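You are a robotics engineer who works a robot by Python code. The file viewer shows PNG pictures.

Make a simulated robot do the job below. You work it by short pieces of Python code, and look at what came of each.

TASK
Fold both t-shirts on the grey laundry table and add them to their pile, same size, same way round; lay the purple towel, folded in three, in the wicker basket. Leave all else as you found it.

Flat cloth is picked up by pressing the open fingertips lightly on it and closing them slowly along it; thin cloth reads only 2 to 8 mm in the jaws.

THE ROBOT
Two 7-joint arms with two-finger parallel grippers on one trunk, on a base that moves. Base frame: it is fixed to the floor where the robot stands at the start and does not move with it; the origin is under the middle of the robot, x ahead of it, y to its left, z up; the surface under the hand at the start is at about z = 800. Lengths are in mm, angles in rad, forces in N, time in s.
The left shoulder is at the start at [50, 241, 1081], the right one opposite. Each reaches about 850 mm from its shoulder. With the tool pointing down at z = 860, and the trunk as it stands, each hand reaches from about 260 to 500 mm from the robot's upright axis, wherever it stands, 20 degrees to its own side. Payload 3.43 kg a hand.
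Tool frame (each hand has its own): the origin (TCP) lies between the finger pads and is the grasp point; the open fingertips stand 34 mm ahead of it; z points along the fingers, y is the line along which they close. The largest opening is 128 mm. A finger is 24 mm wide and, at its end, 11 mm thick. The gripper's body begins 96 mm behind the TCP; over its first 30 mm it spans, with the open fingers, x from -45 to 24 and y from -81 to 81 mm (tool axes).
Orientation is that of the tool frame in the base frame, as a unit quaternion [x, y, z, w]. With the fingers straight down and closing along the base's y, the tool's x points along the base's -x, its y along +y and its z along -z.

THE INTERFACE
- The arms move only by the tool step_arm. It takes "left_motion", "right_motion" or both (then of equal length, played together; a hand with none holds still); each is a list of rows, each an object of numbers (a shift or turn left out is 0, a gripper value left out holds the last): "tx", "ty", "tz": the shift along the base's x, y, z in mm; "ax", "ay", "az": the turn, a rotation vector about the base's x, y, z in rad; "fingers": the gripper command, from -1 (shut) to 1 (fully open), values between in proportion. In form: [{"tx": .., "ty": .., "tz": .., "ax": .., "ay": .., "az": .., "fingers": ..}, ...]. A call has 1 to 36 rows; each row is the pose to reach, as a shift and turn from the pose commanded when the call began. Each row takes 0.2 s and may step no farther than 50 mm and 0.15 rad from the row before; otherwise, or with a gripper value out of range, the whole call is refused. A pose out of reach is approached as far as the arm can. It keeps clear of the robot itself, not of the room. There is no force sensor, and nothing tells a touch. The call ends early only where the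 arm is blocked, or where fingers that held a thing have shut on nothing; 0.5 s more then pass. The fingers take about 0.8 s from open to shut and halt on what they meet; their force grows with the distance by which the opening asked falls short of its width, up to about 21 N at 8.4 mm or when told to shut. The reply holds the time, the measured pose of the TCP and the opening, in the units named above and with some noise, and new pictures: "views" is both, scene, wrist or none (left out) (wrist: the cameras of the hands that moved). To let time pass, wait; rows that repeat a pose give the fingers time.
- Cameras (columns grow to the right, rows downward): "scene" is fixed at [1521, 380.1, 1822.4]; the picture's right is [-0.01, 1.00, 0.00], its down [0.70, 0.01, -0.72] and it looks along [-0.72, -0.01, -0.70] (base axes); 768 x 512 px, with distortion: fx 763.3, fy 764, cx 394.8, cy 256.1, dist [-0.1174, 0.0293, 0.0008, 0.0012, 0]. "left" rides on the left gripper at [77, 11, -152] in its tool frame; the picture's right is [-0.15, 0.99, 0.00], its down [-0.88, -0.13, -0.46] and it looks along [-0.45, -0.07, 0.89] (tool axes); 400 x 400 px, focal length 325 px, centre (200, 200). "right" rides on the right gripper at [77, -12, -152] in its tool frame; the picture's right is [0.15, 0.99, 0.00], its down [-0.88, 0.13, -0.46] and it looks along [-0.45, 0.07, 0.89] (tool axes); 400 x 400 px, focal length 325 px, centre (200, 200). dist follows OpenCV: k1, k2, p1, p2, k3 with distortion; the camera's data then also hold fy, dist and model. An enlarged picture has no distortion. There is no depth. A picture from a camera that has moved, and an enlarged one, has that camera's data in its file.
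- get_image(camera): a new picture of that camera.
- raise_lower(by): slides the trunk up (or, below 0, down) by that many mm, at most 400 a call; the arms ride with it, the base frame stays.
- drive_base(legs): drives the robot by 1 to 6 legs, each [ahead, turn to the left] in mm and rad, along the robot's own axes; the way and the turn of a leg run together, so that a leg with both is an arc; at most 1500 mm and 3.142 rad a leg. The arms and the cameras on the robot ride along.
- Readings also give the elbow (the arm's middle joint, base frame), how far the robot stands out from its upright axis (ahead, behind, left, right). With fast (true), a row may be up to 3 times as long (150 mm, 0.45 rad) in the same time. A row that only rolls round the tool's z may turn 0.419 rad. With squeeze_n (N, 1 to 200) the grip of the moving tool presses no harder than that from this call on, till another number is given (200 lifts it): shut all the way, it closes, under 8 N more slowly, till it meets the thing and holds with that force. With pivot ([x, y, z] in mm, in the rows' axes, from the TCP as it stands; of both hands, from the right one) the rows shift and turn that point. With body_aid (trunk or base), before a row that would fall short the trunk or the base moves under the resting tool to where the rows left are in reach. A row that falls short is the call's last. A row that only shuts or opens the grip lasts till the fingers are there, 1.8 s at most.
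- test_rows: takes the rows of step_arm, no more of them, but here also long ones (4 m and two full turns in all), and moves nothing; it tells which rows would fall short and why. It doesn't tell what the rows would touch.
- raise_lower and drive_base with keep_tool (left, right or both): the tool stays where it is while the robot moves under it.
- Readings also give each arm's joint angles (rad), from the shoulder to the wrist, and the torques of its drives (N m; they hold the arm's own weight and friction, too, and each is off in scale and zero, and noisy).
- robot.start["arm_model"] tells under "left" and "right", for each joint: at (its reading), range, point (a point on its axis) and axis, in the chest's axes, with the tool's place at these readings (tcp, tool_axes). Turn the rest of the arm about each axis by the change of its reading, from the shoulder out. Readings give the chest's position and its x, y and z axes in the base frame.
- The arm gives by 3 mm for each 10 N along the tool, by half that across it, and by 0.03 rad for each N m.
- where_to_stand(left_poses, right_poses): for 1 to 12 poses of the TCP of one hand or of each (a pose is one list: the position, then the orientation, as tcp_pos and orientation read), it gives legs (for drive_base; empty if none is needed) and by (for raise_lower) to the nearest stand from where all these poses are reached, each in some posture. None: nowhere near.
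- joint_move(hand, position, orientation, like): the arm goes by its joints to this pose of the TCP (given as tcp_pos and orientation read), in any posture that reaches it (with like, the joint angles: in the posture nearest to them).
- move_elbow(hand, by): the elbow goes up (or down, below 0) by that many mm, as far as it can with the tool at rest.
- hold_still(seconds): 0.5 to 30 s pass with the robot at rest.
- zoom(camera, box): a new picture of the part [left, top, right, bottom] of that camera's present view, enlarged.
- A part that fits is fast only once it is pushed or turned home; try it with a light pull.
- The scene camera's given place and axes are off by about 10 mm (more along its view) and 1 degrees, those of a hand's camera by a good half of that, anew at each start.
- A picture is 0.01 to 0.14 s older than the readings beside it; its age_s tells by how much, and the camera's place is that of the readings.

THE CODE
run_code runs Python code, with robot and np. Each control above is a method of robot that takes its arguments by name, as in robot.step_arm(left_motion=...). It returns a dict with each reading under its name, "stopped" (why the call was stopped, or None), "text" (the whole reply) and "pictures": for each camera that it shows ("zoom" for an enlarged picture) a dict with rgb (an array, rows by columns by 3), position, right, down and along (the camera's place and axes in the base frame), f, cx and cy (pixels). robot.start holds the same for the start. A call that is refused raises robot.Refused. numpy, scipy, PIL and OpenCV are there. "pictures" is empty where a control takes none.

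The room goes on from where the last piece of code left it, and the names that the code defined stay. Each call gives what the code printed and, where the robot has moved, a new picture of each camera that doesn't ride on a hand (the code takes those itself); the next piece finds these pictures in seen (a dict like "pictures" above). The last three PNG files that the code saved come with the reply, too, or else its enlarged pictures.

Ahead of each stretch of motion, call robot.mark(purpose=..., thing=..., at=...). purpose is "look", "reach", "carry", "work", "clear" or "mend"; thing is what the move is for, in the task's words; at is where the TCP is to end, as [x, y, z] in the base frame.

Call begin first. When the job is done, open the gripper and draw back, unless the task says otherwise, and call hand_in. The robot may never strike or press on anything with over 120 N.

Request:
begin()

```text
The code runs in /workdir/runs/start0.
t: 0.0
left_tcp_pos: [293.8, 328.2, 998.7]
left_orientation: [0.0, 1.0, -0.001, 0.001]
left_grip_width: 128.1
left_joint angles: [0.005, 1.96, 0.414, 2.244, -1.009, 1.627, -2.368]
left_joint torques: [4.98, 7.38, 5.35, -2.84, -0.09, -0.01, 0.09]
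left_elbow: [68.0, 525.0, 1207.0]
right_tcp_pos: [473.5, 8.5, 1002.8]
right_orientation: [0.0, 1.0, 0.0, 0.0]
right_grip_width: 128.1
right_joint angles: [1.927, 0.115, -1.573, 1.262, -1.243, 1.714, -1.97]
right_joint torques: [15.35, 0.73, 6.85, -1.43, 0.02, 0.01, -0.06]
right_elbow: [341.0, -257.0, 1190.0]
trunk travel left (down, up): [-253.0, 148.0]
robot x, y, heading: [0.8, 0.7, -0.002]
stands out: [520.0, 280.0, 600.0, 320.0]
chest position: [0.0, 0.0, 1081.4]
chest axes: [[1.0, 0.0, 0.0], [0.0, 1.0, 0.0], [0.0, 0.0, 1.0]]
at 0 s; pictures: scene
```

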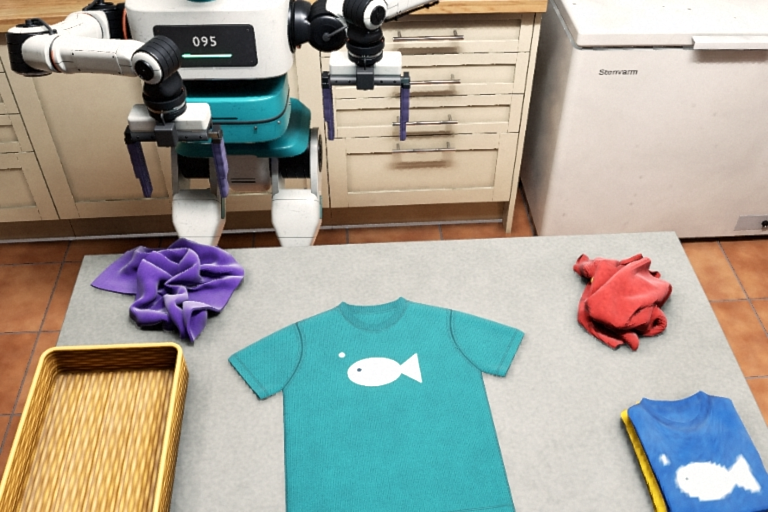

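```python
import json
from PIL import Image
print({k:v for k,v in robot.start.items() if k not in ('pictures','text')})
p=robot.start['pictures']['scene']
print({k:v for k,v in p.items() if k!='rgb'})
def save(p,name):
    Image.fromarray(np.asarray(p['rgb']).astype(np.uint8)).save(name)
r=robot.zoom(camera='scene',box=[528,352,768,512]); z1=r['pictures']['zoom']; print({k:v for k,v in z1.items() if k!='rgb'}, z1['rgb'].shape); save(z1,'z1.png')
r=robot.zoom(camera='scene',box=[530,230,740,370]); z2=r['pictures']['zoom']; save(z2,'z2.png')
r=robot.zoom(camera='scene',box=[70,220,280,360]); z3=r['pictures']['zoom']; save(z3,'z3.png')
```

```text
{'stopped': None, 't': 0.0, 'left_tcp_pos': [293.8, 328.2, 998.7], 'left_orientation': [0.0, 1.0, -0.001, 0.001], 'left_grip_width': 128.1, 'left_joint angles': [0.005, 1.96, 0.414, 2.244, -1.009, 1.627, -2.368], 'left_joint torques': [4.98, 7.38, 5.35, -2.84, -0.09, -0.01, 0.09], 'left_elbow': [68.0, 525.0, 1207.0], 'right_tcp_pos': [473.5, 8.5, 1002.8], 'right_orientation': [0.0, 1.0, 0.0, 0.0], 'right_grip_width': 128.1, 'right_joint angles': [1.927, 0.115, -1.573, 1.262, -1.243, 1.714, -1.97], 'right_joint torques': [15.35, 0.73, 6.85, -1.43, 0.02, 0.01, -0.06], 'right_elbow': [341.0, -257.0, 1190.0], 'trunk travel left (down, up)': [-253.0, 148.0], 'robot x, y, heading': [0.8, 0.7, -0.002], 'stands out': [520.0, 280.0, 600.0, 320.0], 'chest position': [0.0, 0.0, 1081.4], 'chest axes': [[1.0, 0.0, 0.0], [0.0, 1.0, 0.0], [0.0, 0.0, 1.0]], 'arm_model': {'left': {'at': [0.00593, 1.96018, 0.41382, 2.24449, -1.0088, 1.627, -2.36859], 'range': [[-1.15192, 2.96706], [-0.40143, 2.56563], [-2.56563, 2.56563], [0.03491, 2.51327], [-2.86234, 2.86234], [-2.00713, 2.00713], [-3.00197, 3.00197]], 'point': [[50.0, 176.7, 0.0], [50.0, 241.1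, 0.0], [49.8, 327.2, 35.3], [67.6, 524.9, 125.2], [147.6, 470.6, 141.5], [293.5, 328.5, 153.3], [293.6, 328.4, 98.3]], 'axis': [[0.0, -1.0, 0.0], [1.0, 0.0, 0.0059], [0.0022, -0.9251, -0.3796], [0.4071, 0.3476, -0.8447], [-0.7152, 0.6965, -0.0581], [0.6976, 0.7164, 0.0001], [-0.0014, 0.0012, 1.0]], 'slides': [False, False, False, False, False, False, False], 'tcp': [293.8, 328.2, -82.7], 'tool_axes': [[-1.0, -0.0008, -0.0014], [-0.0008, 1.0, -0.0012], [0.0014, -0.0012, -1.0]]}, 'right': {'at': [1.92737, 0.11467, -1.57219, 1.26117, -1.24267, 1.71356, -1.971], 'range': [[-1.15192, 2.96706], [-0.40143, 2.56563], [-2.56563, 2.56563], [0.03491, 2.51327], [-2.86234, 2.86234], [-2.00713, 2.00713], [-3.00197, 3.00197]], 'point': [[50.0, -176.8, 0.0], [50.0, -241.2, 0.0], [136.6, -251.8, 32.2], [340.8, -256.7, 108.3], [394.9, -177.5, 128.3], [473.7, 8.4, 157.3], [473.7, 8.5, 102.3]], 'axis': [[0.0, -1.0, 0.0], [0.349, 0.0, -0.9371], [0.931, -0.1143, 0.3467], [-0.3488, 0.0014, 0.9372], [0.3862, 0.9113, 0.1424], [-0.9207, 0.3902, 0.0005], [-0.0004, 0.0002, -1.0]], 'slides': [False, False, False, False, False, False, False], 'tcp': [473.6, 8.5, -78.7], 'tool_axes': [[-1.0, 0.0005, 0.0004], [0.0005, 1.0, 0.0002], [-0.0004, 0.0002, -1.0]]}}}
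{'position': array([1521. ,  380.1, 1822.4]), 'right': array([-0.0087,  1.    ,  0.    ]), 'down': array([ 0.6976,  0.006 , -0.7165]), 'along': array([-0.7164, -0.0062, -0.6976]), 'f': 763.3, 'cx': 394.8, 'cy': 256.1, 'fy': 764.0, 'dist': array([-0.1174,  0.0293,  0.0008,  0.0012,  0.    ]), 'model': 'radial', 'age_s': 0.07}
{'position': array([1521. ,  380.1, 1822.4]), 'right': array([-0.0087,  1.    ,  0.    ]), 'down': array([ 0.6976,  0.006 , -0.7165]), 'along': array([-0.7164, -0.0062, -0.6976]), 'f': 2306.6, 'cx': -404.2, 'cy': -290.8, 'age_s': 0.07} (512, 768, 3)
at 0 s; pictures: z1.png, z2.png, z3.png
```

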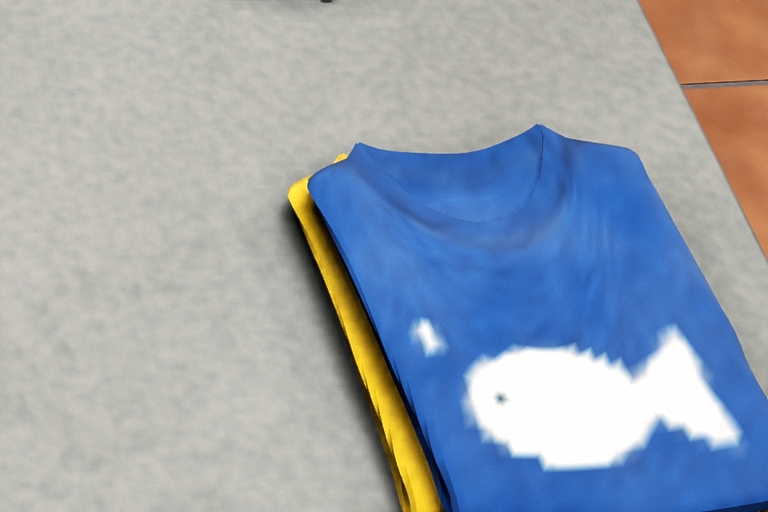

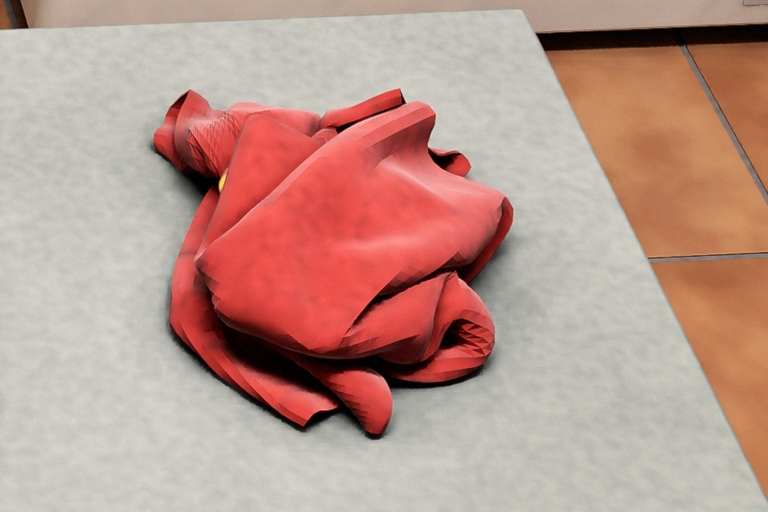

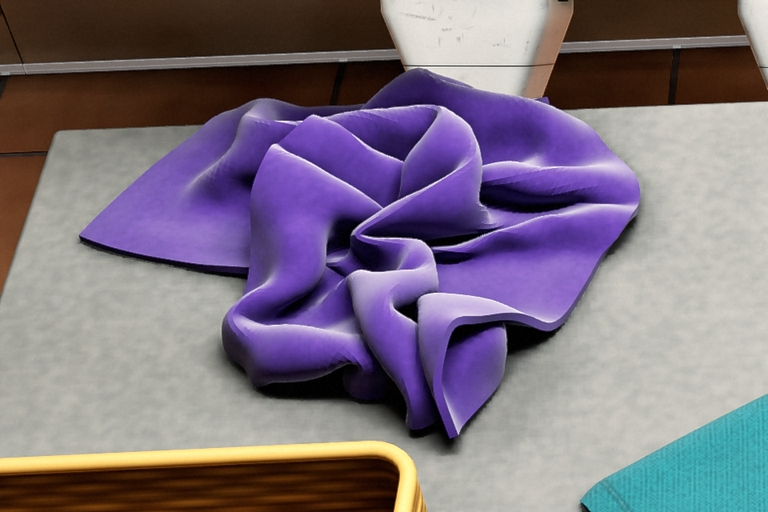

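```python
import cv2
from scipy.spatial.transform import Rotation as Rot
def KD(p):
    K=np.array([[p['f'],0,p['cx']],[0,p.get('fy',p['f']),p['cy']],[0,0,1.]])
    d=np.array(p.get('dist',np.zeros(5)),float)
    return K,d
def Rm(p): return np.array([p['right'],p['down'],p['along']],float)
def ray(p,u,v):
    K,d=KD(p)
    n=cv2.undistortPointsIter(np.array([[[u,v]]],float),K,d,None,None,(3,50,1e-9))[0,0]
    r=Rm(p).T@np.array([n[0],n[1],1.]); return r/np.linalg.norm(r)
def px2w(p,u,v,z=800):
    r=ray(p,u,v); o=np.array(p['position'],float); return o+r*(z-o[2])/r[2]
def w2px(p,P):
    P=np.atleast_2d(np.array(P,float)); K,d=KD(p)
    c=(P-np.array(p['position']))@Rm(p).T
    x=c[:,0]/c[:,2]; y=c[:,1]/c[:,2]; r2=x*x+y*y
    k=1+d[0]*r2+d[1]*r2*r2+d[4]*r2**3
    xd=x*k+2*d[2]*x*y+d[3]*(r2+2*x*x); yd=y*k+d[2]*(r2+2*y*y)+2*d[3]*x*y
    return np.stack([K[0,0]*xd+K[0,2],K[1,1]*yd+K[1,2]],1)
def topdown(p,x0,x1,y0,y1,z=800,s=1.0,grid=50,name=None):
    # image: rows = x growing down, columns = y growing right (as in the scene picture)
    xs=np.arange(x0,x1,1/s); ys=np.arange(y0,y1,1/s)
    Y,X=np.meshgrid(ys,xs)
    P=np.stack([X.ravel(),Y.ravel(),np.full(X.size,z)],1)
    uv=w2px(p,P).astype(np.float32)
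    im=cv2.remap(np.asarray(p['rgb']).astype(np.uint8),uv[:,0].reshape(X.shape),uv[:,1].reshape(X.shape),cv2.INTER_CUBIC)
    im=np.ascontiguousarray(im)
    if grid:
        ov=im.copy()
        for x in range(int(np.ceil(x0/grid)*grid),int(x1),grid):
            r=int((x-x0)*s); cv2.line(ov,(0,r),(im.shape[1],r),(0,0,0),1)
        for y in range(int(np.ceil(y0/grid)*grid),int(y1),grid):
            c=int((y-y0)*s); cv2.line(ov,(c,0),(c,im.shape[0]),(0,0,0),1)
        im=cv2.addWeighted(ov,0.25,im,0.75,0)
        for x in range(int(np.ceil(x0/grid)*grid),int(x1),grid):
            cv2.putText(im,str(x),(2,int((x-x0)*s)-2),cv2.FONT_HERSHEY_SIMPLEX,0.38,(255,0,0),1)
        for y in range(int(np.ceil(y0/grid)*grid),int(y1),grid):
            cv2.putText(im,str(y),(int((y-y0)*s)+1,11),cv2.FONT_HERSHEY_SIMPLEX,0.35,(255,0,0),1)
    if name: Image.fromarray(im).save(name)
    return im
S0=robot.start['pictures']['scene']
topdown(S0,250,1050,-300,1100,s=1.0,name='top.png')
for n,(u,v) in dict(tl=(84,256),tr=(674,232),colL=(342,302),colR=(402,297),shL=(298,322),shR=(451,310),slL1=(228,359),slL2=(262,400),slR1=(524,333),slR2=(503,376),apL=(283,391),apR=(482,372),botL=(287,511),botR=(513,511)).items():
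    print(n,px2w(S0,u,v).round())
```

```text
tl [ 476. -239.  800.]
tr [396. 933. 800.]
colL [591. 276. 800.]
colR [578. 385. 800.]
shL [639. 201. 800.]
shR [608. 473. 800.]
slL1 [724.  90. 800.]
slL2 [807. 159. 800.]
slR1 [661. 598. 800.]
slR2 [754. 553. 800.]
apL [788. 191. 800.]
apR [746. 519. 800.]
botL [1000.  219.  800.]
botR [997. 546. 800.]
at 0 s; pictures: top.png
```

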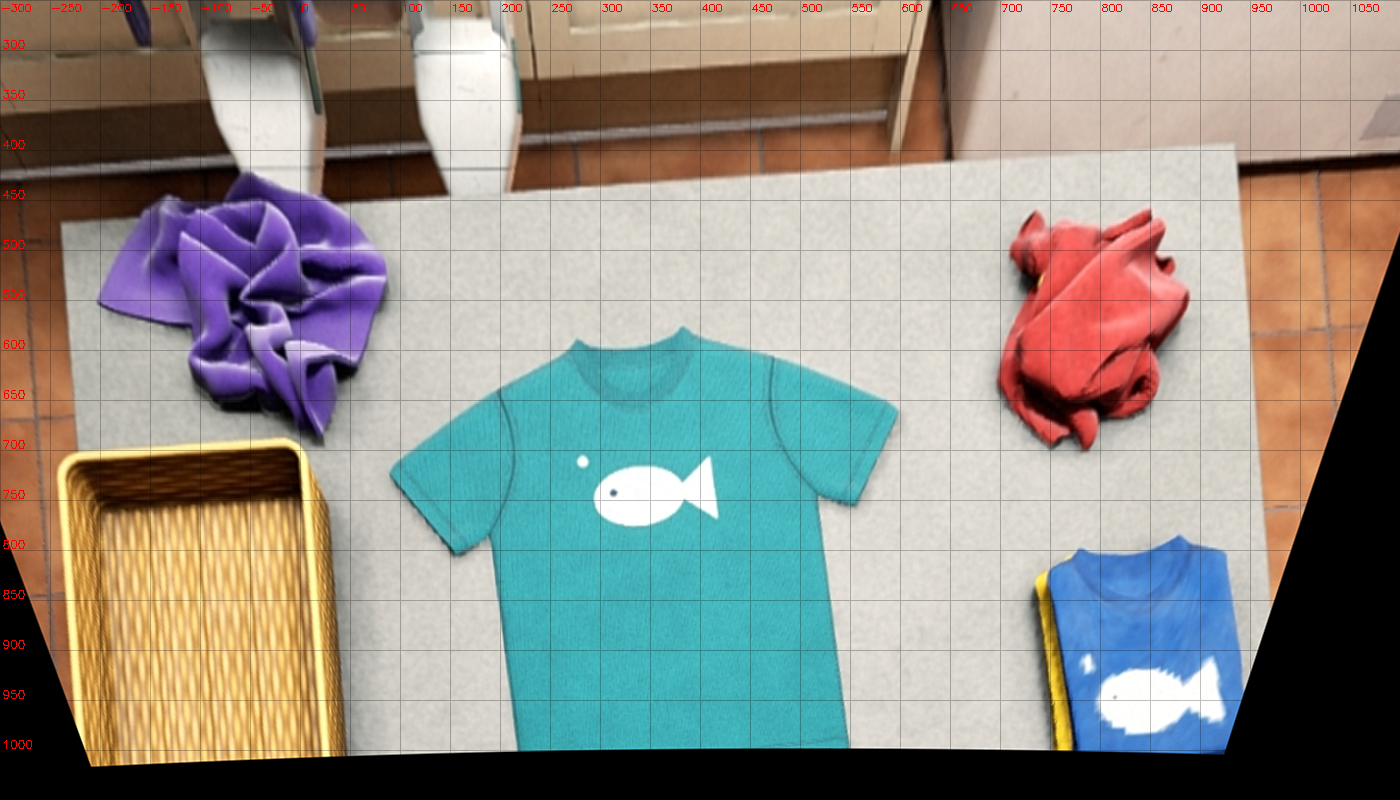

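```python
L0=robot.get_image(camera='left')['pictures']['left']; R0=robot.get_image(camera='right')['pictures']['right']
print({k:v for k,v in L0.items() if k!='rgb'}); print({k:v for k,v in R0.items() if k!='rgb'})
Image.fromarray(np.hstack([cv2.resize(L0['rgb'],(800,800),interpolation=cv2.INTER_CUBIC),cv2.resize(R0['rgb'],(800,800),interpolation=cv2.INTER_CUBIC)])).save('h.png')
r=robot.zoom(camera='scene',box=[0,0,450,300]); save(r['pictures']['zoom'],'z1.png')
r=robot.zoom(camera='scene',box=[200,272,560,512]); save(r['pictures']['zoom'],'z2.png')
print([m for m in dir(robot) if not m.startswith('_')])
```

```text
{'position': array([ 215.7,  339.2, 1151.3]), 'right': array([ 0.1455,  0.9893, -0.0021]), 'down': array([ 0.8799, -0.1284,  0.4575]), 'along': array([ 0.4524, -0.0684, -0.8892]), 'f': 325.3, 'cx': 200.0, 'cy': 200.0, 'age_s': 0.014}
{'position': array([ 396. ,   -2.3, 1154.5]), 'right': array([-1.458e-01,  9.893e-01, -9.000e-04]), 'down': array([0.8806, 0.1301, 0.4556]), 'along': array([ 0.4509,  0.0657, -0.8902]), 'f': 325.3, 'cx': 200.0, 'cy': 200.0, 'age_s': 0.033}
['Refused', 'start']
at 0 s; pictures: h.png, z1.png, z2.png
```

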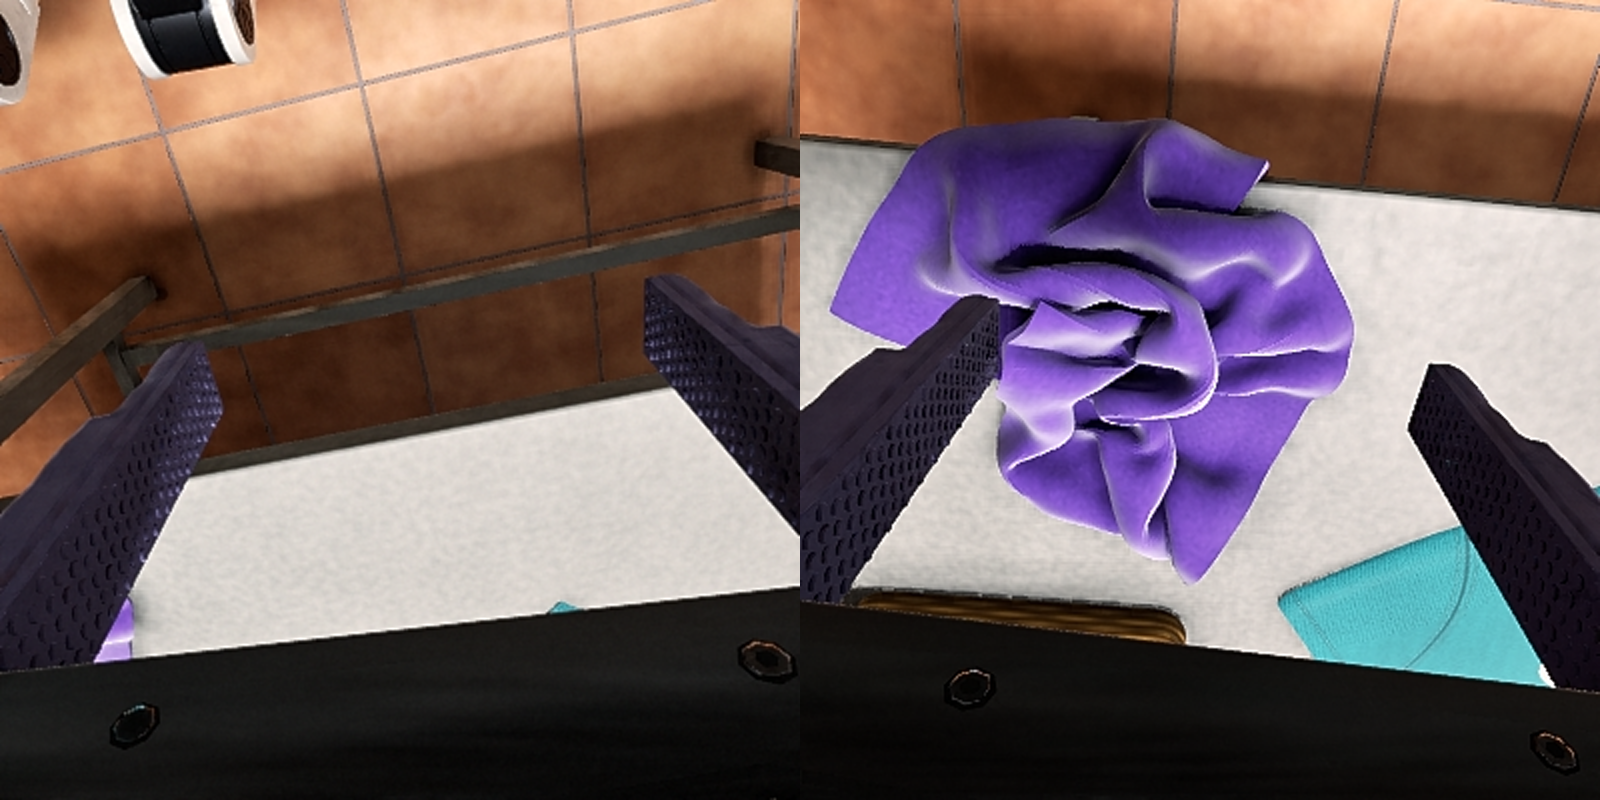

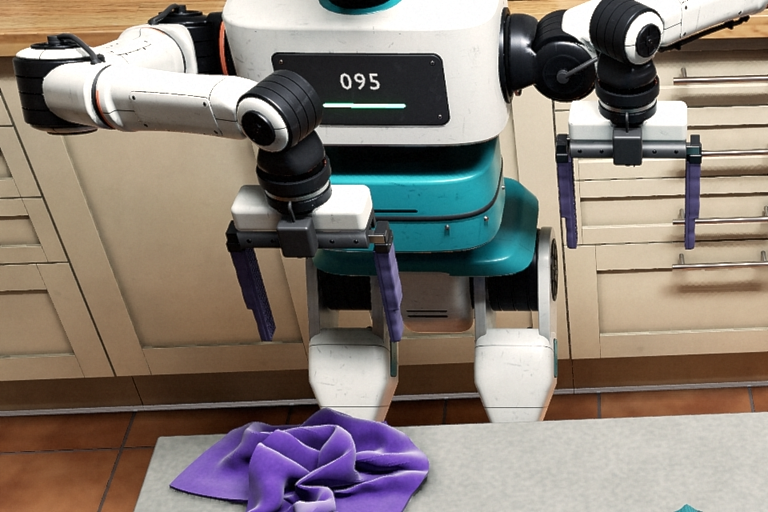

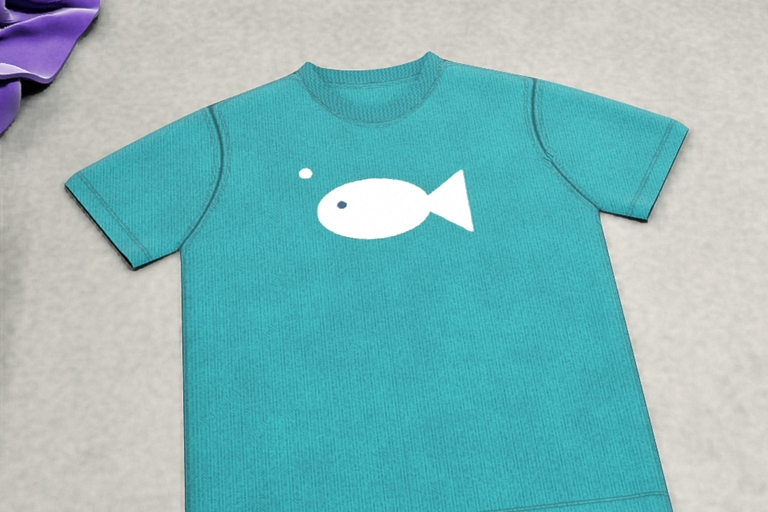

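```python
print('legs',px2w(L0,75,145,0).round(),px2w(L0,380,75,0).round())
print('wheel',px2w(L0,100,37,100).round(),px2w(L0,100,37,50).round(),px2w(L0,100,37,150).round())
print('table edge L',px2w(L0,100,237,800).round(),px2w(L0,335,194,800).round())
print('table edge R',px2w(R0,2,70,800).round(),px2w(R0,398,105,800).round())
print('apron',px2w(L0,100,230,760).round(),px2w(L0,325,188,760).round())
for z in (100,150,200,250,300): print('bar',z,px2w(L0,110,163,z).round(),px2w(L0,395,105,z).round())
print('counter foot',px2w(S0,350,229,0).round(),px2w(S0,500,224,0).round(),px2w(S0,20,243,0).round(),'freezer',px2w(S0,540,235,0).round(),px2w(S0,760,237,0).round())
print('counter door bottom',px2w(S0,350,207,100).round(),px2w(S0,500,201,100).round(), 'top',px2w(S0,450,10,900).round())
print('sleeve tip R cam',px2w(R0,(1279-800)/2,597/2).round(), 'towel corner',px2w(R0,(831-800)/2,311/2).round(),px2w(S0,92,285).round())
for n,(u,v) in dict(kneeR=(198,200),kneeL=(297,198),pelvis=(245,157),chest=(208,80),belly=(240,140)).items():
    r=ray(S0,u,v); o=S0['position']
    print(n,[ (o+r*(x-o[0])/r[0]).round().tolist() for x in (50,100,150,200,250)])
r=robot.zoom(camera='left',box=[0,0,200,200]); save(r['pictures']['zoom'],'z1.png')
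r=robot.zoom(camera='scene',box=[140,60,380,260]); save(r['pictures']['zoom'],'z2.png')
```

```text
legs [ 511. -170.    0.] [426. 910.   0.]
wheel [184.  49. 100.] [183.  36.  50.] [186.  63. 150.]
table edge L [429. 177. 800.] [410. 474. 800.]
table edge R [ 458. -197.  800.] [432. 216. 800.]
apron [442. 161. 760.] [421. 476. 760.]
bar 100 [564. -27. 100.] [506. 916. 100.]
bar 150 [548.  -9. 150.] [492. 889. 150.]
bar 200 [531.   8. 200.] [478. 861. 200.]
bar 250 [515.  25. 250.] [464. 834. 250.]
bar 300 [498.  43. 300.] [451. 806. 300.]
counter foot [-487.  203.    0.] [-519.  740.    0.] [-407. -984.    0.] freezer [-462.  876.   -0.] [-461. 1680.    0.]
counter door bottom [-490.  207.  100.] [-528.  731.  100.] top [-359.  509.  900.]
sleeve tip R cam [726. 104. 800.] towel corner [ 550. -193.  800.] [ 554. -199.  800.]
kneeR [[50.0, -133.0, 585.0], [100.0, -115.0, 627.0], [150.0, -98.0, 669.0], [200.0, -80.0, 711.0], [250.0, -63.0, 753.0]]
kneeL [[50.0, 121.0, 592.0], [100.0, 130.0, 634.0], [150.0, 139.0, 675.0], [200.0, 148.0, 717.0], [250.0, 156.0, 759.0]]
pelvis [[50.0, 6.0, 720.0], [100.0, 19.0, 757.0], [150.0, 32.0, 795.0], [200.0, 45.0, 832.0], [250.0, 57.0, 870.0]]
chest [[50.0, -49.0, 934.0], [100.0, -35.0, 964.0], [150.0, -20.0, 994.0], [200.0, -5.0, 1024.0], [250.0, 9.0, 1055.0]]
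belly [[50.0, 1.0, 770.0], [100.0, 14.0, 806.0], [150.0, 27.0, 842.0], [200.0, 40.0, 877.0], [250.0, 53.0, 913.0]]
at 0 s; pictures: z1.png, z2.png
```

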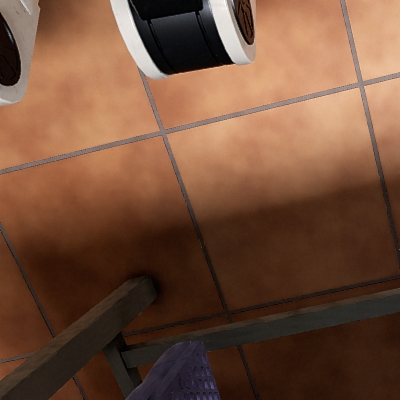

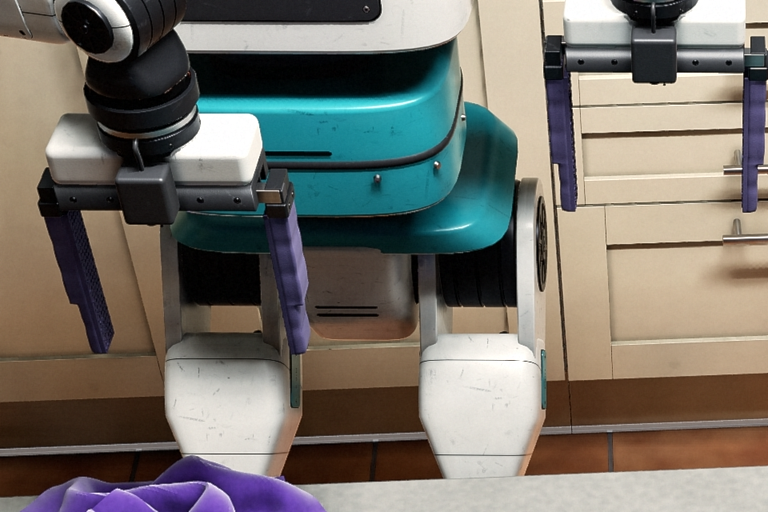

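```python
def tips(r,h):
    P=np.array(r[h+'_tcp_pos']); Rr=Rot.from_quat(r[h+'_orientation']).as_matrix(); w=r[h+'_grip_width']
    return [P+Rr@np.array([x,s*(w/2+d),34]) for s in (-1,1) for x,d in ((-12,0),(-12,11),(12,0),(12,11))]
def overlay(p,pts,col=(255,0,0),im=None,rad=2):
    if im is None: im=np.ascontiguousarray(np.asarray(p['rgb']).astype(np.uint8)).copy()
    for u,v in w2px(p,pts): cv2.circle(im,(int(round(u)),int(round(v))),rad,col,-1)
    return im
za=robot.zoom(camera='scene',box=[120,130,248,215])['pictures']['zoom']
zb=robot.zoom(camera='scene',box=[305,75,433,160])['pictures']['zoom']
Image.fromarray(np.vstack([overlay(za,tips(robot.start,'right')),overlay(zb,tips(robot.start,'left'))])).save('z1.png')
print(w2px(za,tips(robot.start,'right')).round(1)); print(w2px(zb,tips(robot.start,'left')).round(1))
Image.fromarray(cv2.resize(np.hstack([overlay(L0,tips(robot.start,'left'),rad=1),overlay(R0,tips(robot.start,'right'),rad=1)]),None,fx=2,fy=2)).save('z2.png')
```

```text
[[216.  373.6]
 [179.8 373.4]
 [234.5 323.9]
 [198.8 323.7]
 [637.3 375.9]
 [673.5 376.1]
 [650.5 326.1]
 [686.2 326.3]]
[[214.1 362. ]
 [180.2 361.7]
 [218.4 319.5]
 [185.  319.3]
 [608.4 364.6]
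 [642.2 364.8]
 [608.2 322.1]
 [641.7 322.3]]
at 0 s; pictures: z1.png, z2.png
```

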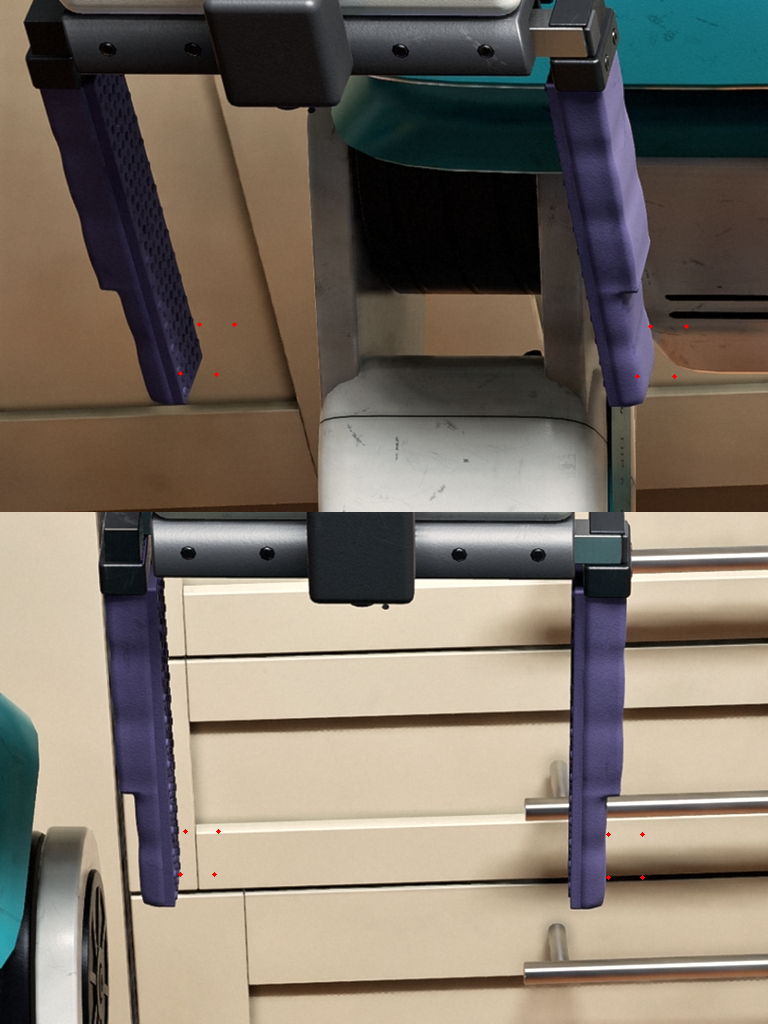

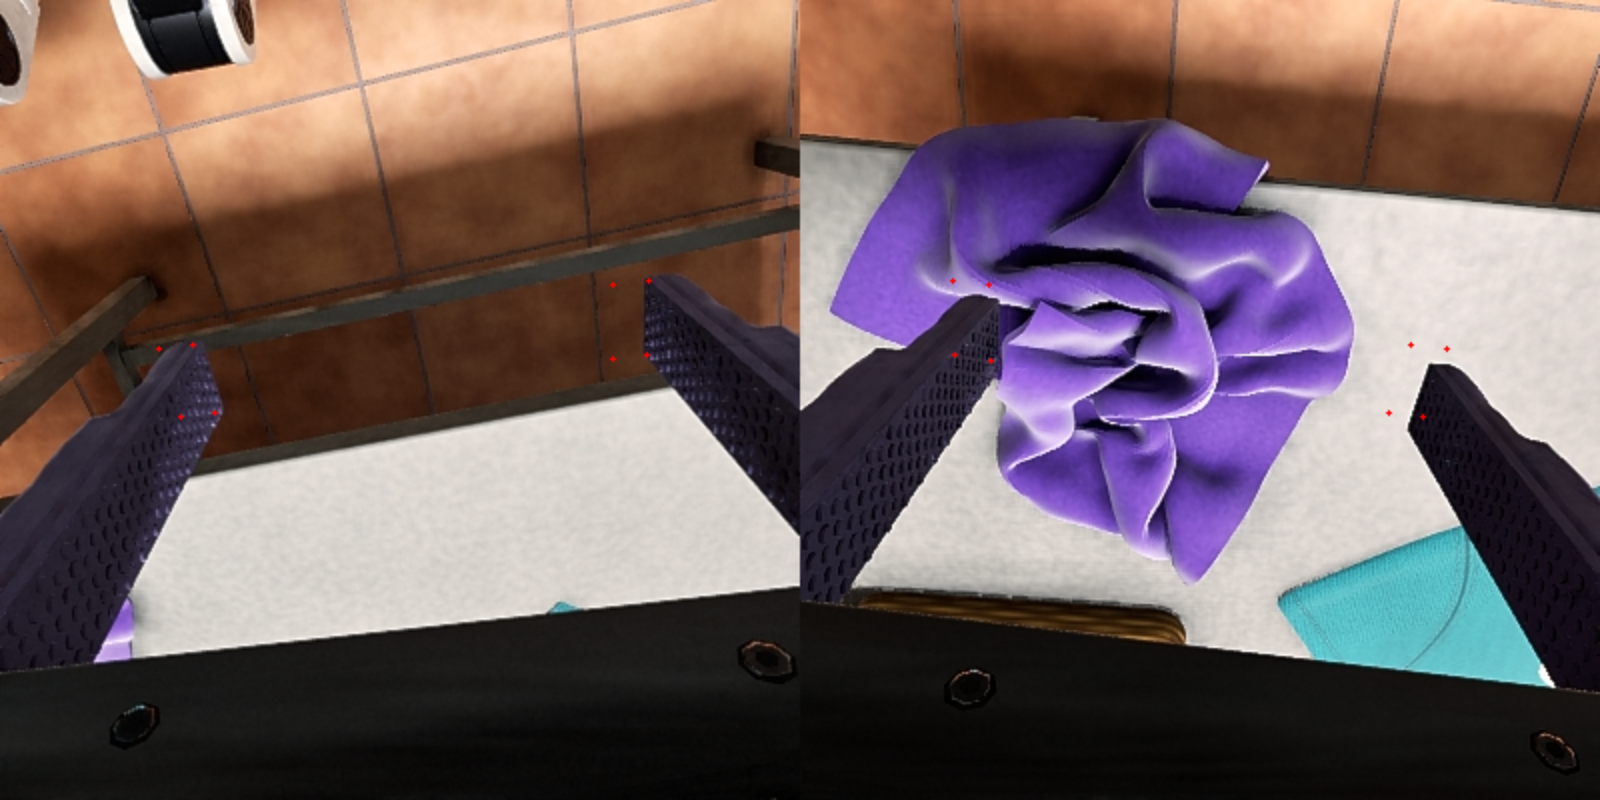

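```python
from scipy.optimize import least_squares
AM=robot.start['arm_model']
def fk(h,q):
    m=AM[h]; R=np.eye(3); t=np.zeros(3); pts=[]
    for i in range(7):
        a=np.array(m['axis'][i]); a/=np.linalg.norm(a); p=np.array(m['point'][i])
        pts.append(R@p+t)
        Ri=Rot.from_rotvec(a*(q[i]-m['at'][i])).as_matrix()
        t=R@(p-Ri@p)+t; R=R@Ri
    return R@np.array(m['tcp'])+t, R@np.array(m['tool_axes']).T, pts
def ik(h,P,Rm_,q0=None,n=1):
    m=AM[h]; lo,hi=np.array(m['range']).T; best=None
    for k in range(n):
        qq=np.clip(np.array(q0 if q0 is not None else m['at']),lo+1e-3,hi-1e-3) if k==0 else np.random.uniform(lo,hi)
        def f(q):
            p,R,_=fk(h,q); return np.r_[p-P,300*Rot.from_matrix(R@Rm_.T).as_rotvec(),0.3*(q-qq)]
        s=least_squares(f,qq,bounds=(lo,hi),max_nfev=60); e=np.linalg.norm(s.fun[:6])
        if best is None or e<best[0]: best=(e,s.x)
        if e<1: break
    return best
DOWN=Rot.from_quat([0,1,0,0])
for x in (500,550,600,620,640,660):
    rows=[dict(tx=x-293.8,ty=135-328.2,tz=834-998.7)]
    r=robot.test_rows(left_motion=rows); print(x,r['text'][:300].replace('\n',' | '), ik('left',np.array([x,135,834-1081.4]),DOWN.as_matrix())[0].round(1))
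print({k:v for k,v in r.items() if k!='text'})
```

```text
500 left hand would fall short: row 1 (row 1: joint 1, 2 at its end (1 is at the shoulder); short by 47.0 mm and 0.0 rad; another posture of the arm reaches the last pose; with body_aid the robot looks for a place from which the rows are in reach) 37.2
550 left hand would fall short: row 1 (row 1: joint 1, 2 at its end (1 is at the shoulder); short by 79.0 mm and 0.0 rad; another posture of the arm reaches the last pose; with body_aid the robot looks for a place from which the rows are in reach) 62.2
600 left hand would fall short: row 1 (row 1: joint 1, 2 at its end (1 is at the shoulder); short by 114.0 mm and 0.0 rad; another posture of the arm reaches the last pose; with body_aid the robot looks for a place from which the rows are in reach) 90.4
620 left hand would fall short: row 1 (row 1: joint 1, 2 at its end (1 is at the shoulder); short by 130.0 mm and 0.0 rad; another posture of the arm reaches the last pose; with body_aid the robot looks for a place from which the rows are in reach) 102.3
640 left hand would fall short: row 1 (row 1: joint 1, 2 at its end (1 is at the shoulder); short by 145.0 mm and 0.0 rad; another posture of the arm reaches the last pose; with body_aid the robot looks for a place from which the rows are in reach) 114.7
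660 left hand would fall short: row 1 (row 1: joint 1, 2 at its end (1 is at the shoulder); short by 161.0 mm and 0.0 rad; no clear posture reaches the last pose from here; it does with the base 100.0 mm ahead and 0.0 to the left; it does with the tool turned by [0.0, -0.262, 0.0] rad about the base axe 127.3
{'stopped': None, 'left hand would fall short': 'row 1 (row 1: joint 1, 2 at its end (1 is at the shoulder); short by 161.0 mm and 0.0 rad; no clear posture reaches the last pose from here; it does with the base 100.0 mm ahead and 0.0 to the left; it does with the tool turned by [0.0, -0.262, 0.0] rad about the base axes; with body_aid the robot looks for a place from which the rows are in reach)', 'pictures': {}}
at 0 s; pictures: scene
```

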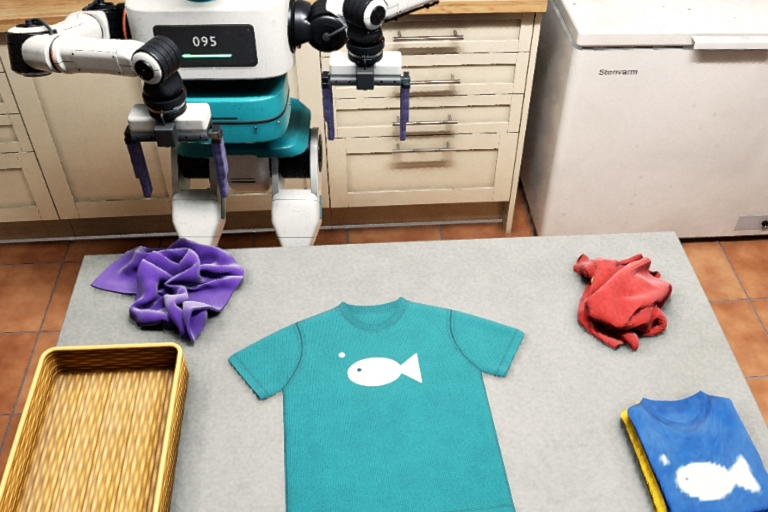

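```python
from scipy.spatial.transform import Slerp
from scipy.interpolate import PchipInterpolator
D=np.pi/180
H=('left','right'); SG={'left':1,'right':-1}
ST=dict(robot.start); cmd={}; grip={'left':1.0,'right':1.0}
def sync(hs=H):
    for h in hs: cmd[h]=(np.array(ST[h+'_tcp_pos'],float),Rot.from_quat(ST[h+'_orientation']))
sync()
def upd(r):
    for k,v in r.items():
        if k not in('pictures','text'): ST[k]=v
def base(): return np.array(ST['robot x, y, heading'],float)
def ori(yaw=0,pitch=0,roll=0,hd=None):
    hd=base()[2] if hd is None else hd
    return Rot.from_euler('z',hd)*Rot.from_euler('y',-pitch*D)*Rot.from_euler('x',roll*D)*Rot.from_euler('z',yaw*D)*DOWN
def r2w(f,l,z,b=None):
    b=base() if b is None else b; c,s=np.cos(b[2]),np.sin(b[2]); return np.array([b[0]+c*f-s*l,b[1]+s*f+c*l,z])
def w2r(P,b=None):
    b=base() if b is None else b; c,s=np.cos(b[2]),np.sin(b[2]); dx,dy=P[0]-b[0],P[1]-b[1]; return np.array([c*dx+s*dy,-s*dx+c*dy,P[2]])
def g_of(w): return float(np.clip(w/64-1,-1,1))
def tipof(h):
    return np.array(ST[h+'_tcp_pos'])+Rot.from_quat(ST[h+'_orientation']).apply([0,0,34])
def status():
    for h in H:
        print(h,'tip',tipof(h).round(1),'rel',w2r(tipof(h)).round(),'err',(np.array(ST[h+'_tcp_pos'])-cmd[h][0]).round(1),'w',ST[h+'_grip_width'],'q',np.round(ST[h+'_joint angles'],2).tolist(),'tau',ST[h+'_joint torques'])
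    print('base',base(),'chest z',ST['chest position'][2],'out',ST['stands out'],'t',ST['t'])
# waypoints: (n_rows, fingertip position or None, Rot or None, opening in mm or None); a smooth path through them
def build(h,wps,smooth=True):
    P0,R0=cmd[h]; T=[0]; Ps=[P0+R0.apply([0,0,34])]; Rs=[R0]; G=[grip[h]]
    for n,P,Rr,w in wps:
        T.append(T[-1]+n); Ps.append(Ps[-1] if P is None else np.array(P,float)); Rs.append(Rs[-1] if Rr is None else Rr); G.append(G[-1] if w is None else g_of(w))
    ts=np.arange(1,T[-1]+1); Ps=np.array(Ps)
    Pi=PchipInterpolator(T,Ps)(ts) if smooth and len(T)>2 else np.stack([np.interp(ts,T,Ps[:,k]) for k in range(3)],1)
    Ri=Slerp(T,Rot.concatenate(Rs))(ts); Gi=np.interp(ts,T,G)
    return [(Pi[i]-Ri[i].apply([0,0,34]),Ri[i],float(Gi[i])) for i in range(len(ts))]
def torows(h,seq):
    P0,R0=cmd[h]; out=[]
    for P,Rr,g in seq:
        d=P-P0; a=(Rr*R0.inv()).as_rotvec()
        out.append(dict(tx=float(d[0]),ty=float(d[1]),tz=float(d[2]),ax=float(a[0]),ay=float(a[1]),az=float(a[2]),fingers=g))
    return out
def steps(h,seq):
    Pp,Rp=cmd[h]; m=0;a=0
    for P,Rr,g in seq:
        m=max(m,np.linalg.norm(P-Pp)); a=max(a,(Rr*Rp.inv()).magnitude()); Pp,Rp=P,Rr
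    return round(m,1),round(a,3)
PICS={}
def go(left=None,right=None,test=False,smooth=True,views='none',force=False,**kw):
    seqs={h:build(h,w,smooth) for h,w in (('left',left),('right',right)) if w}
    n=max(len(s) for s in seqs.values())
    for h in seqs: seqs[h]+= [seqs[h][-1]]*(n-len(seqs[h]))
    args={h+'_motion':torows(h,s) for h,s in seqs.items()}
    t=robot.test_rows(**args)['text']
    bad='short' in t
    if test or (bad and not force):
        print('TEST n',n,{h:steps(h,s) for h,s in seqs.items()},t[:900])
        if not test: raise RuntimeError('would fall short')
        return not bad
    r=robot.step_arm(**args,views=views,**kw); upd(r); PICS.update(r['pictures'])
    for h,s in seqs.items(): cmd[h]=(s[-1][0],s[-1][1]); grip[h]=s[-1][2]
    if r['stopped']:
        print('STOPPED',r['stopped']); print(r['text'][:600]); sync(list(seqs))
    return r
qR=np.array(ST['right_joint angles'])
for z in (1000,834):
  for f in (450,530):
    e,q=ik('left',np.array([f,150,z-1081.4]),ori(90,hd=0).as_matrix(),q0=[1.6,0.6,-1.57,1.5,-1.4,1.6,-0.4]); print(z,f,e.round(2),q.round(2),fk('left',q)[2][3].round())
print(robot.test_rows(right_motion=[dict(tx=-20,ty=-160,az=-1.57)])['text'])
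```

```text
1000 450 0.0 [ 1.85  0.61 -1.46  1.67 -1.3   1.82 -0.46] [305. 402.  76.]
1000 530 0.0 [ 1.84  0.45 -1.5   1.28 -1.38  1.81 -0.71] [327. 358.  78.]
834 450 0.0 [ 1.58  0.66 -1.62  1.8  -1.57  1.53 -0.43] [308. 415.   2.]
834 530 0.0 [ 1.58  0.51 -1.63  1.42 -1.55  1.52 -0.66] [331. 375.   3.]
every row is in reach
at 0 s; pictures: scene
```

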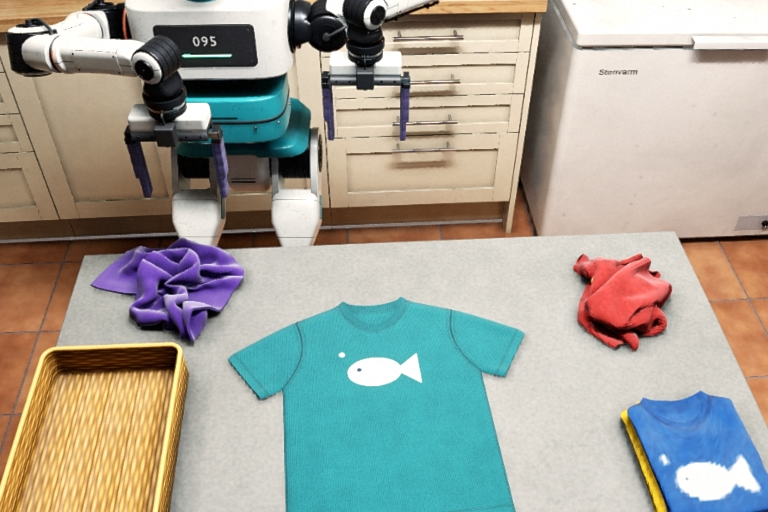

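```python
robot.mark(purpose='reach',thing='teal t-shirt',at=[480,-140,1000])
r=go(right=[(11,(480,-140,966),ori(-90),50)],views='wrist'); R1=r['pictures']['right']
robot.mark(purpose='reach',thing='teal t-shirt',at=[480,140,1000])
r=robot.joint_move(hand='left',position=[480,140,1000],orientation=ori(90).as_quat().tolist(),like=[1.85,0.55,-1.47,1.53,-1.33,1.82,-0.55]); upd(r); sync(['left']); print(r['stopped'])
status(); ST1=dict(ST)
L1=robot.get_image(camera='left')['pictures']['left']; R1=robot.get_image(camera='right')['pictures']['right']
def both(a,b,name='h.png',s=2): Image.fromarray(np.hstack([cv2.resize(np.asarray(p['rgb'] if isinstance(p,dict) else p),None,fx=s,fy=s,interpolation=cv2.INTER_CUBIC) for p in (a,b)])).save(name)
both(L1,R1)
za1=robot.zoom(camera='scene',box=[20,150,148,235])['pictures']['zoom']
zb1=robot.zoom(camera='scene',box=[200,140,328,225])['pictures']['zoom']
Image.fromarray(np.vstack([overlay(za1,tips(ST,'right')),overlay(zb1,tips(ST,'left'))])).save('z1.png')
```

```text
None
left tip [480.4 140.2 966.4] rel [479. 141. 966.] err [0. 0. 0.] w 128.1 q [1.86, 0.53, -1.49, 1.52, -1.32, 1.81, -0.53] tau [14.22, -0.42, 7.33, -0.95, -0.12, -0.12, 0.03]
right tip [ 479.8 -140.1  966. ] rel [ 479. -140.  966.] err [-0.3 -0.1  0. ] w 50.1 q [2.04, 0.52, -1.75, 1.53, -1.17, 1.65, -0.58] tau [14.77, -0.75, 7.03, -2.0, 0.02, -0.07, -0.04]
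base [ 0.8    0.7   -0.002] chest z 1081.1 out [560.0, 280.0, 440.0, 450.0] t 6.7
at 7 s; pictures: scene, h.png, z1.png
```

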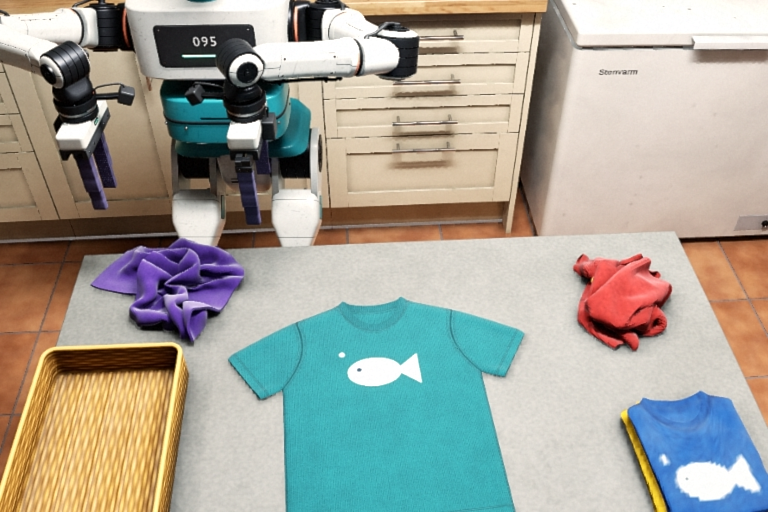

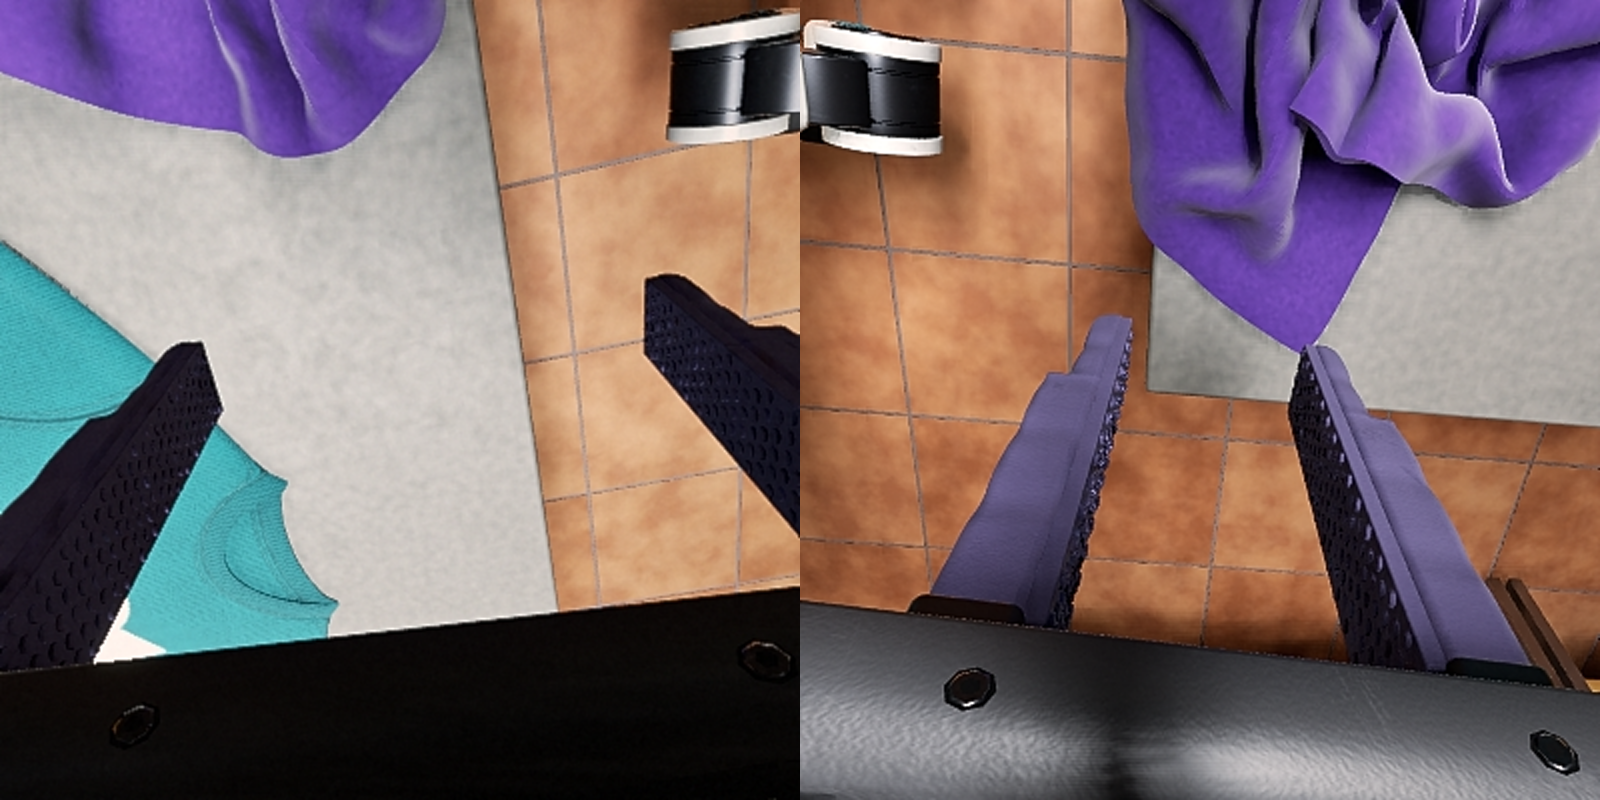

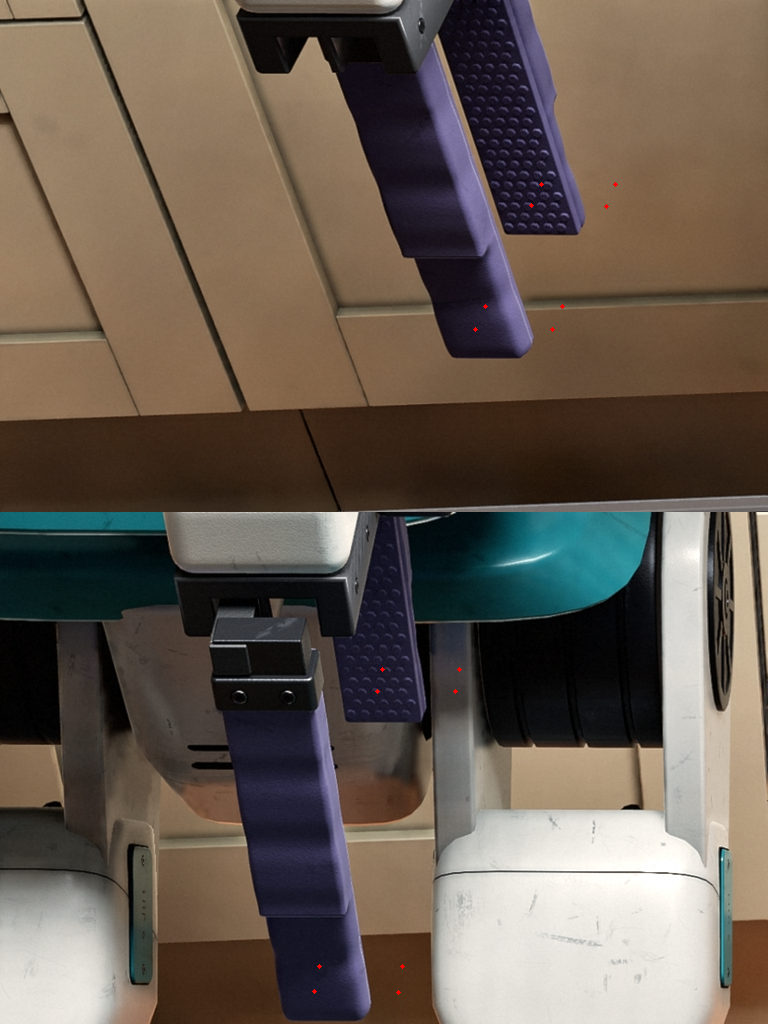

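```python
def drive(legs,**kw):
    r=robot.drive_base(legs=[[float(a),float(b)] for a,b in legs],**kw); upd(r); sync(); PICS.update(r['pictures'])
    if r['stopped']: print('STOPPED',r['stopped'])
    return r
def lift(by,**kw):
    r=robot.raise_lower(by=float(by),**kw); upd(r); sync()
    if r['stopped']: print('STOPPED',r['stopped'])
    return r
robot.mark(purpose='reach',thing='teal t-shirt',at=[557,507,1000])
r=drive([[0,1.317],[345.5,0],[0,-1.247]]); status(); ST2=dict(ST)
L2=robot.get_image(camera='left')['pictures']['left']; R2=robot.get_image(camera='right')['pictures']['right']
both(L2,R2)
def zoom_at(P,half=64,cam='scene',ref=None):
    ref=ref or S0
    u,v=w2px(ref,P)[0]; hw=half; hh=half*2/3
    u=np.clip(u,hw,768-hw); v=np.clip(v,hh,512-hh)
    return robot.zoom(camera=cam,box=[int(round(u-hw)),int(round(v-hh)),int(round(u+hw)),int(round(v+hh))])['pictures']['zoom']
za2=zoom_at(tipof('right')); zb2=zoom_at(tipof('left'))
Image.fromarray(np.vstack([overlay(za2,tips(ST,'right')),overlay(zb2,tips(ST,'left'))])).save('z1.png')
```

```text
left tip [560.5 512.1 965.9] rel [480. 140. 966.] err [0. 0. 0.] w 128.1 q [1.86, 0.53, -1.49, 1.52, -1.32, 1.81, -0.53] tau [14.23, -0.17, 6.98, -0.95, -0.1, -0.1, 0.05]
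right tip [580.1 232.9 965.5] rel [ 480. -140.  966.] err [0. 0. 0.] w 50.1 q [2.04, 0.53, -1.75, 1.54, -1.17, 1.65, -0.58] tau [13.82, -0.86, 7.43, -1.65, -0.09, 0.0, -0.06]
base [9.150e+01 3.386e+02 7.100e-02] chest z 1081.1 out [560.0, 280.0, 440.0, 450.0] t 15.4
at 15 s; pictures: scene, h.png, z1.png
```

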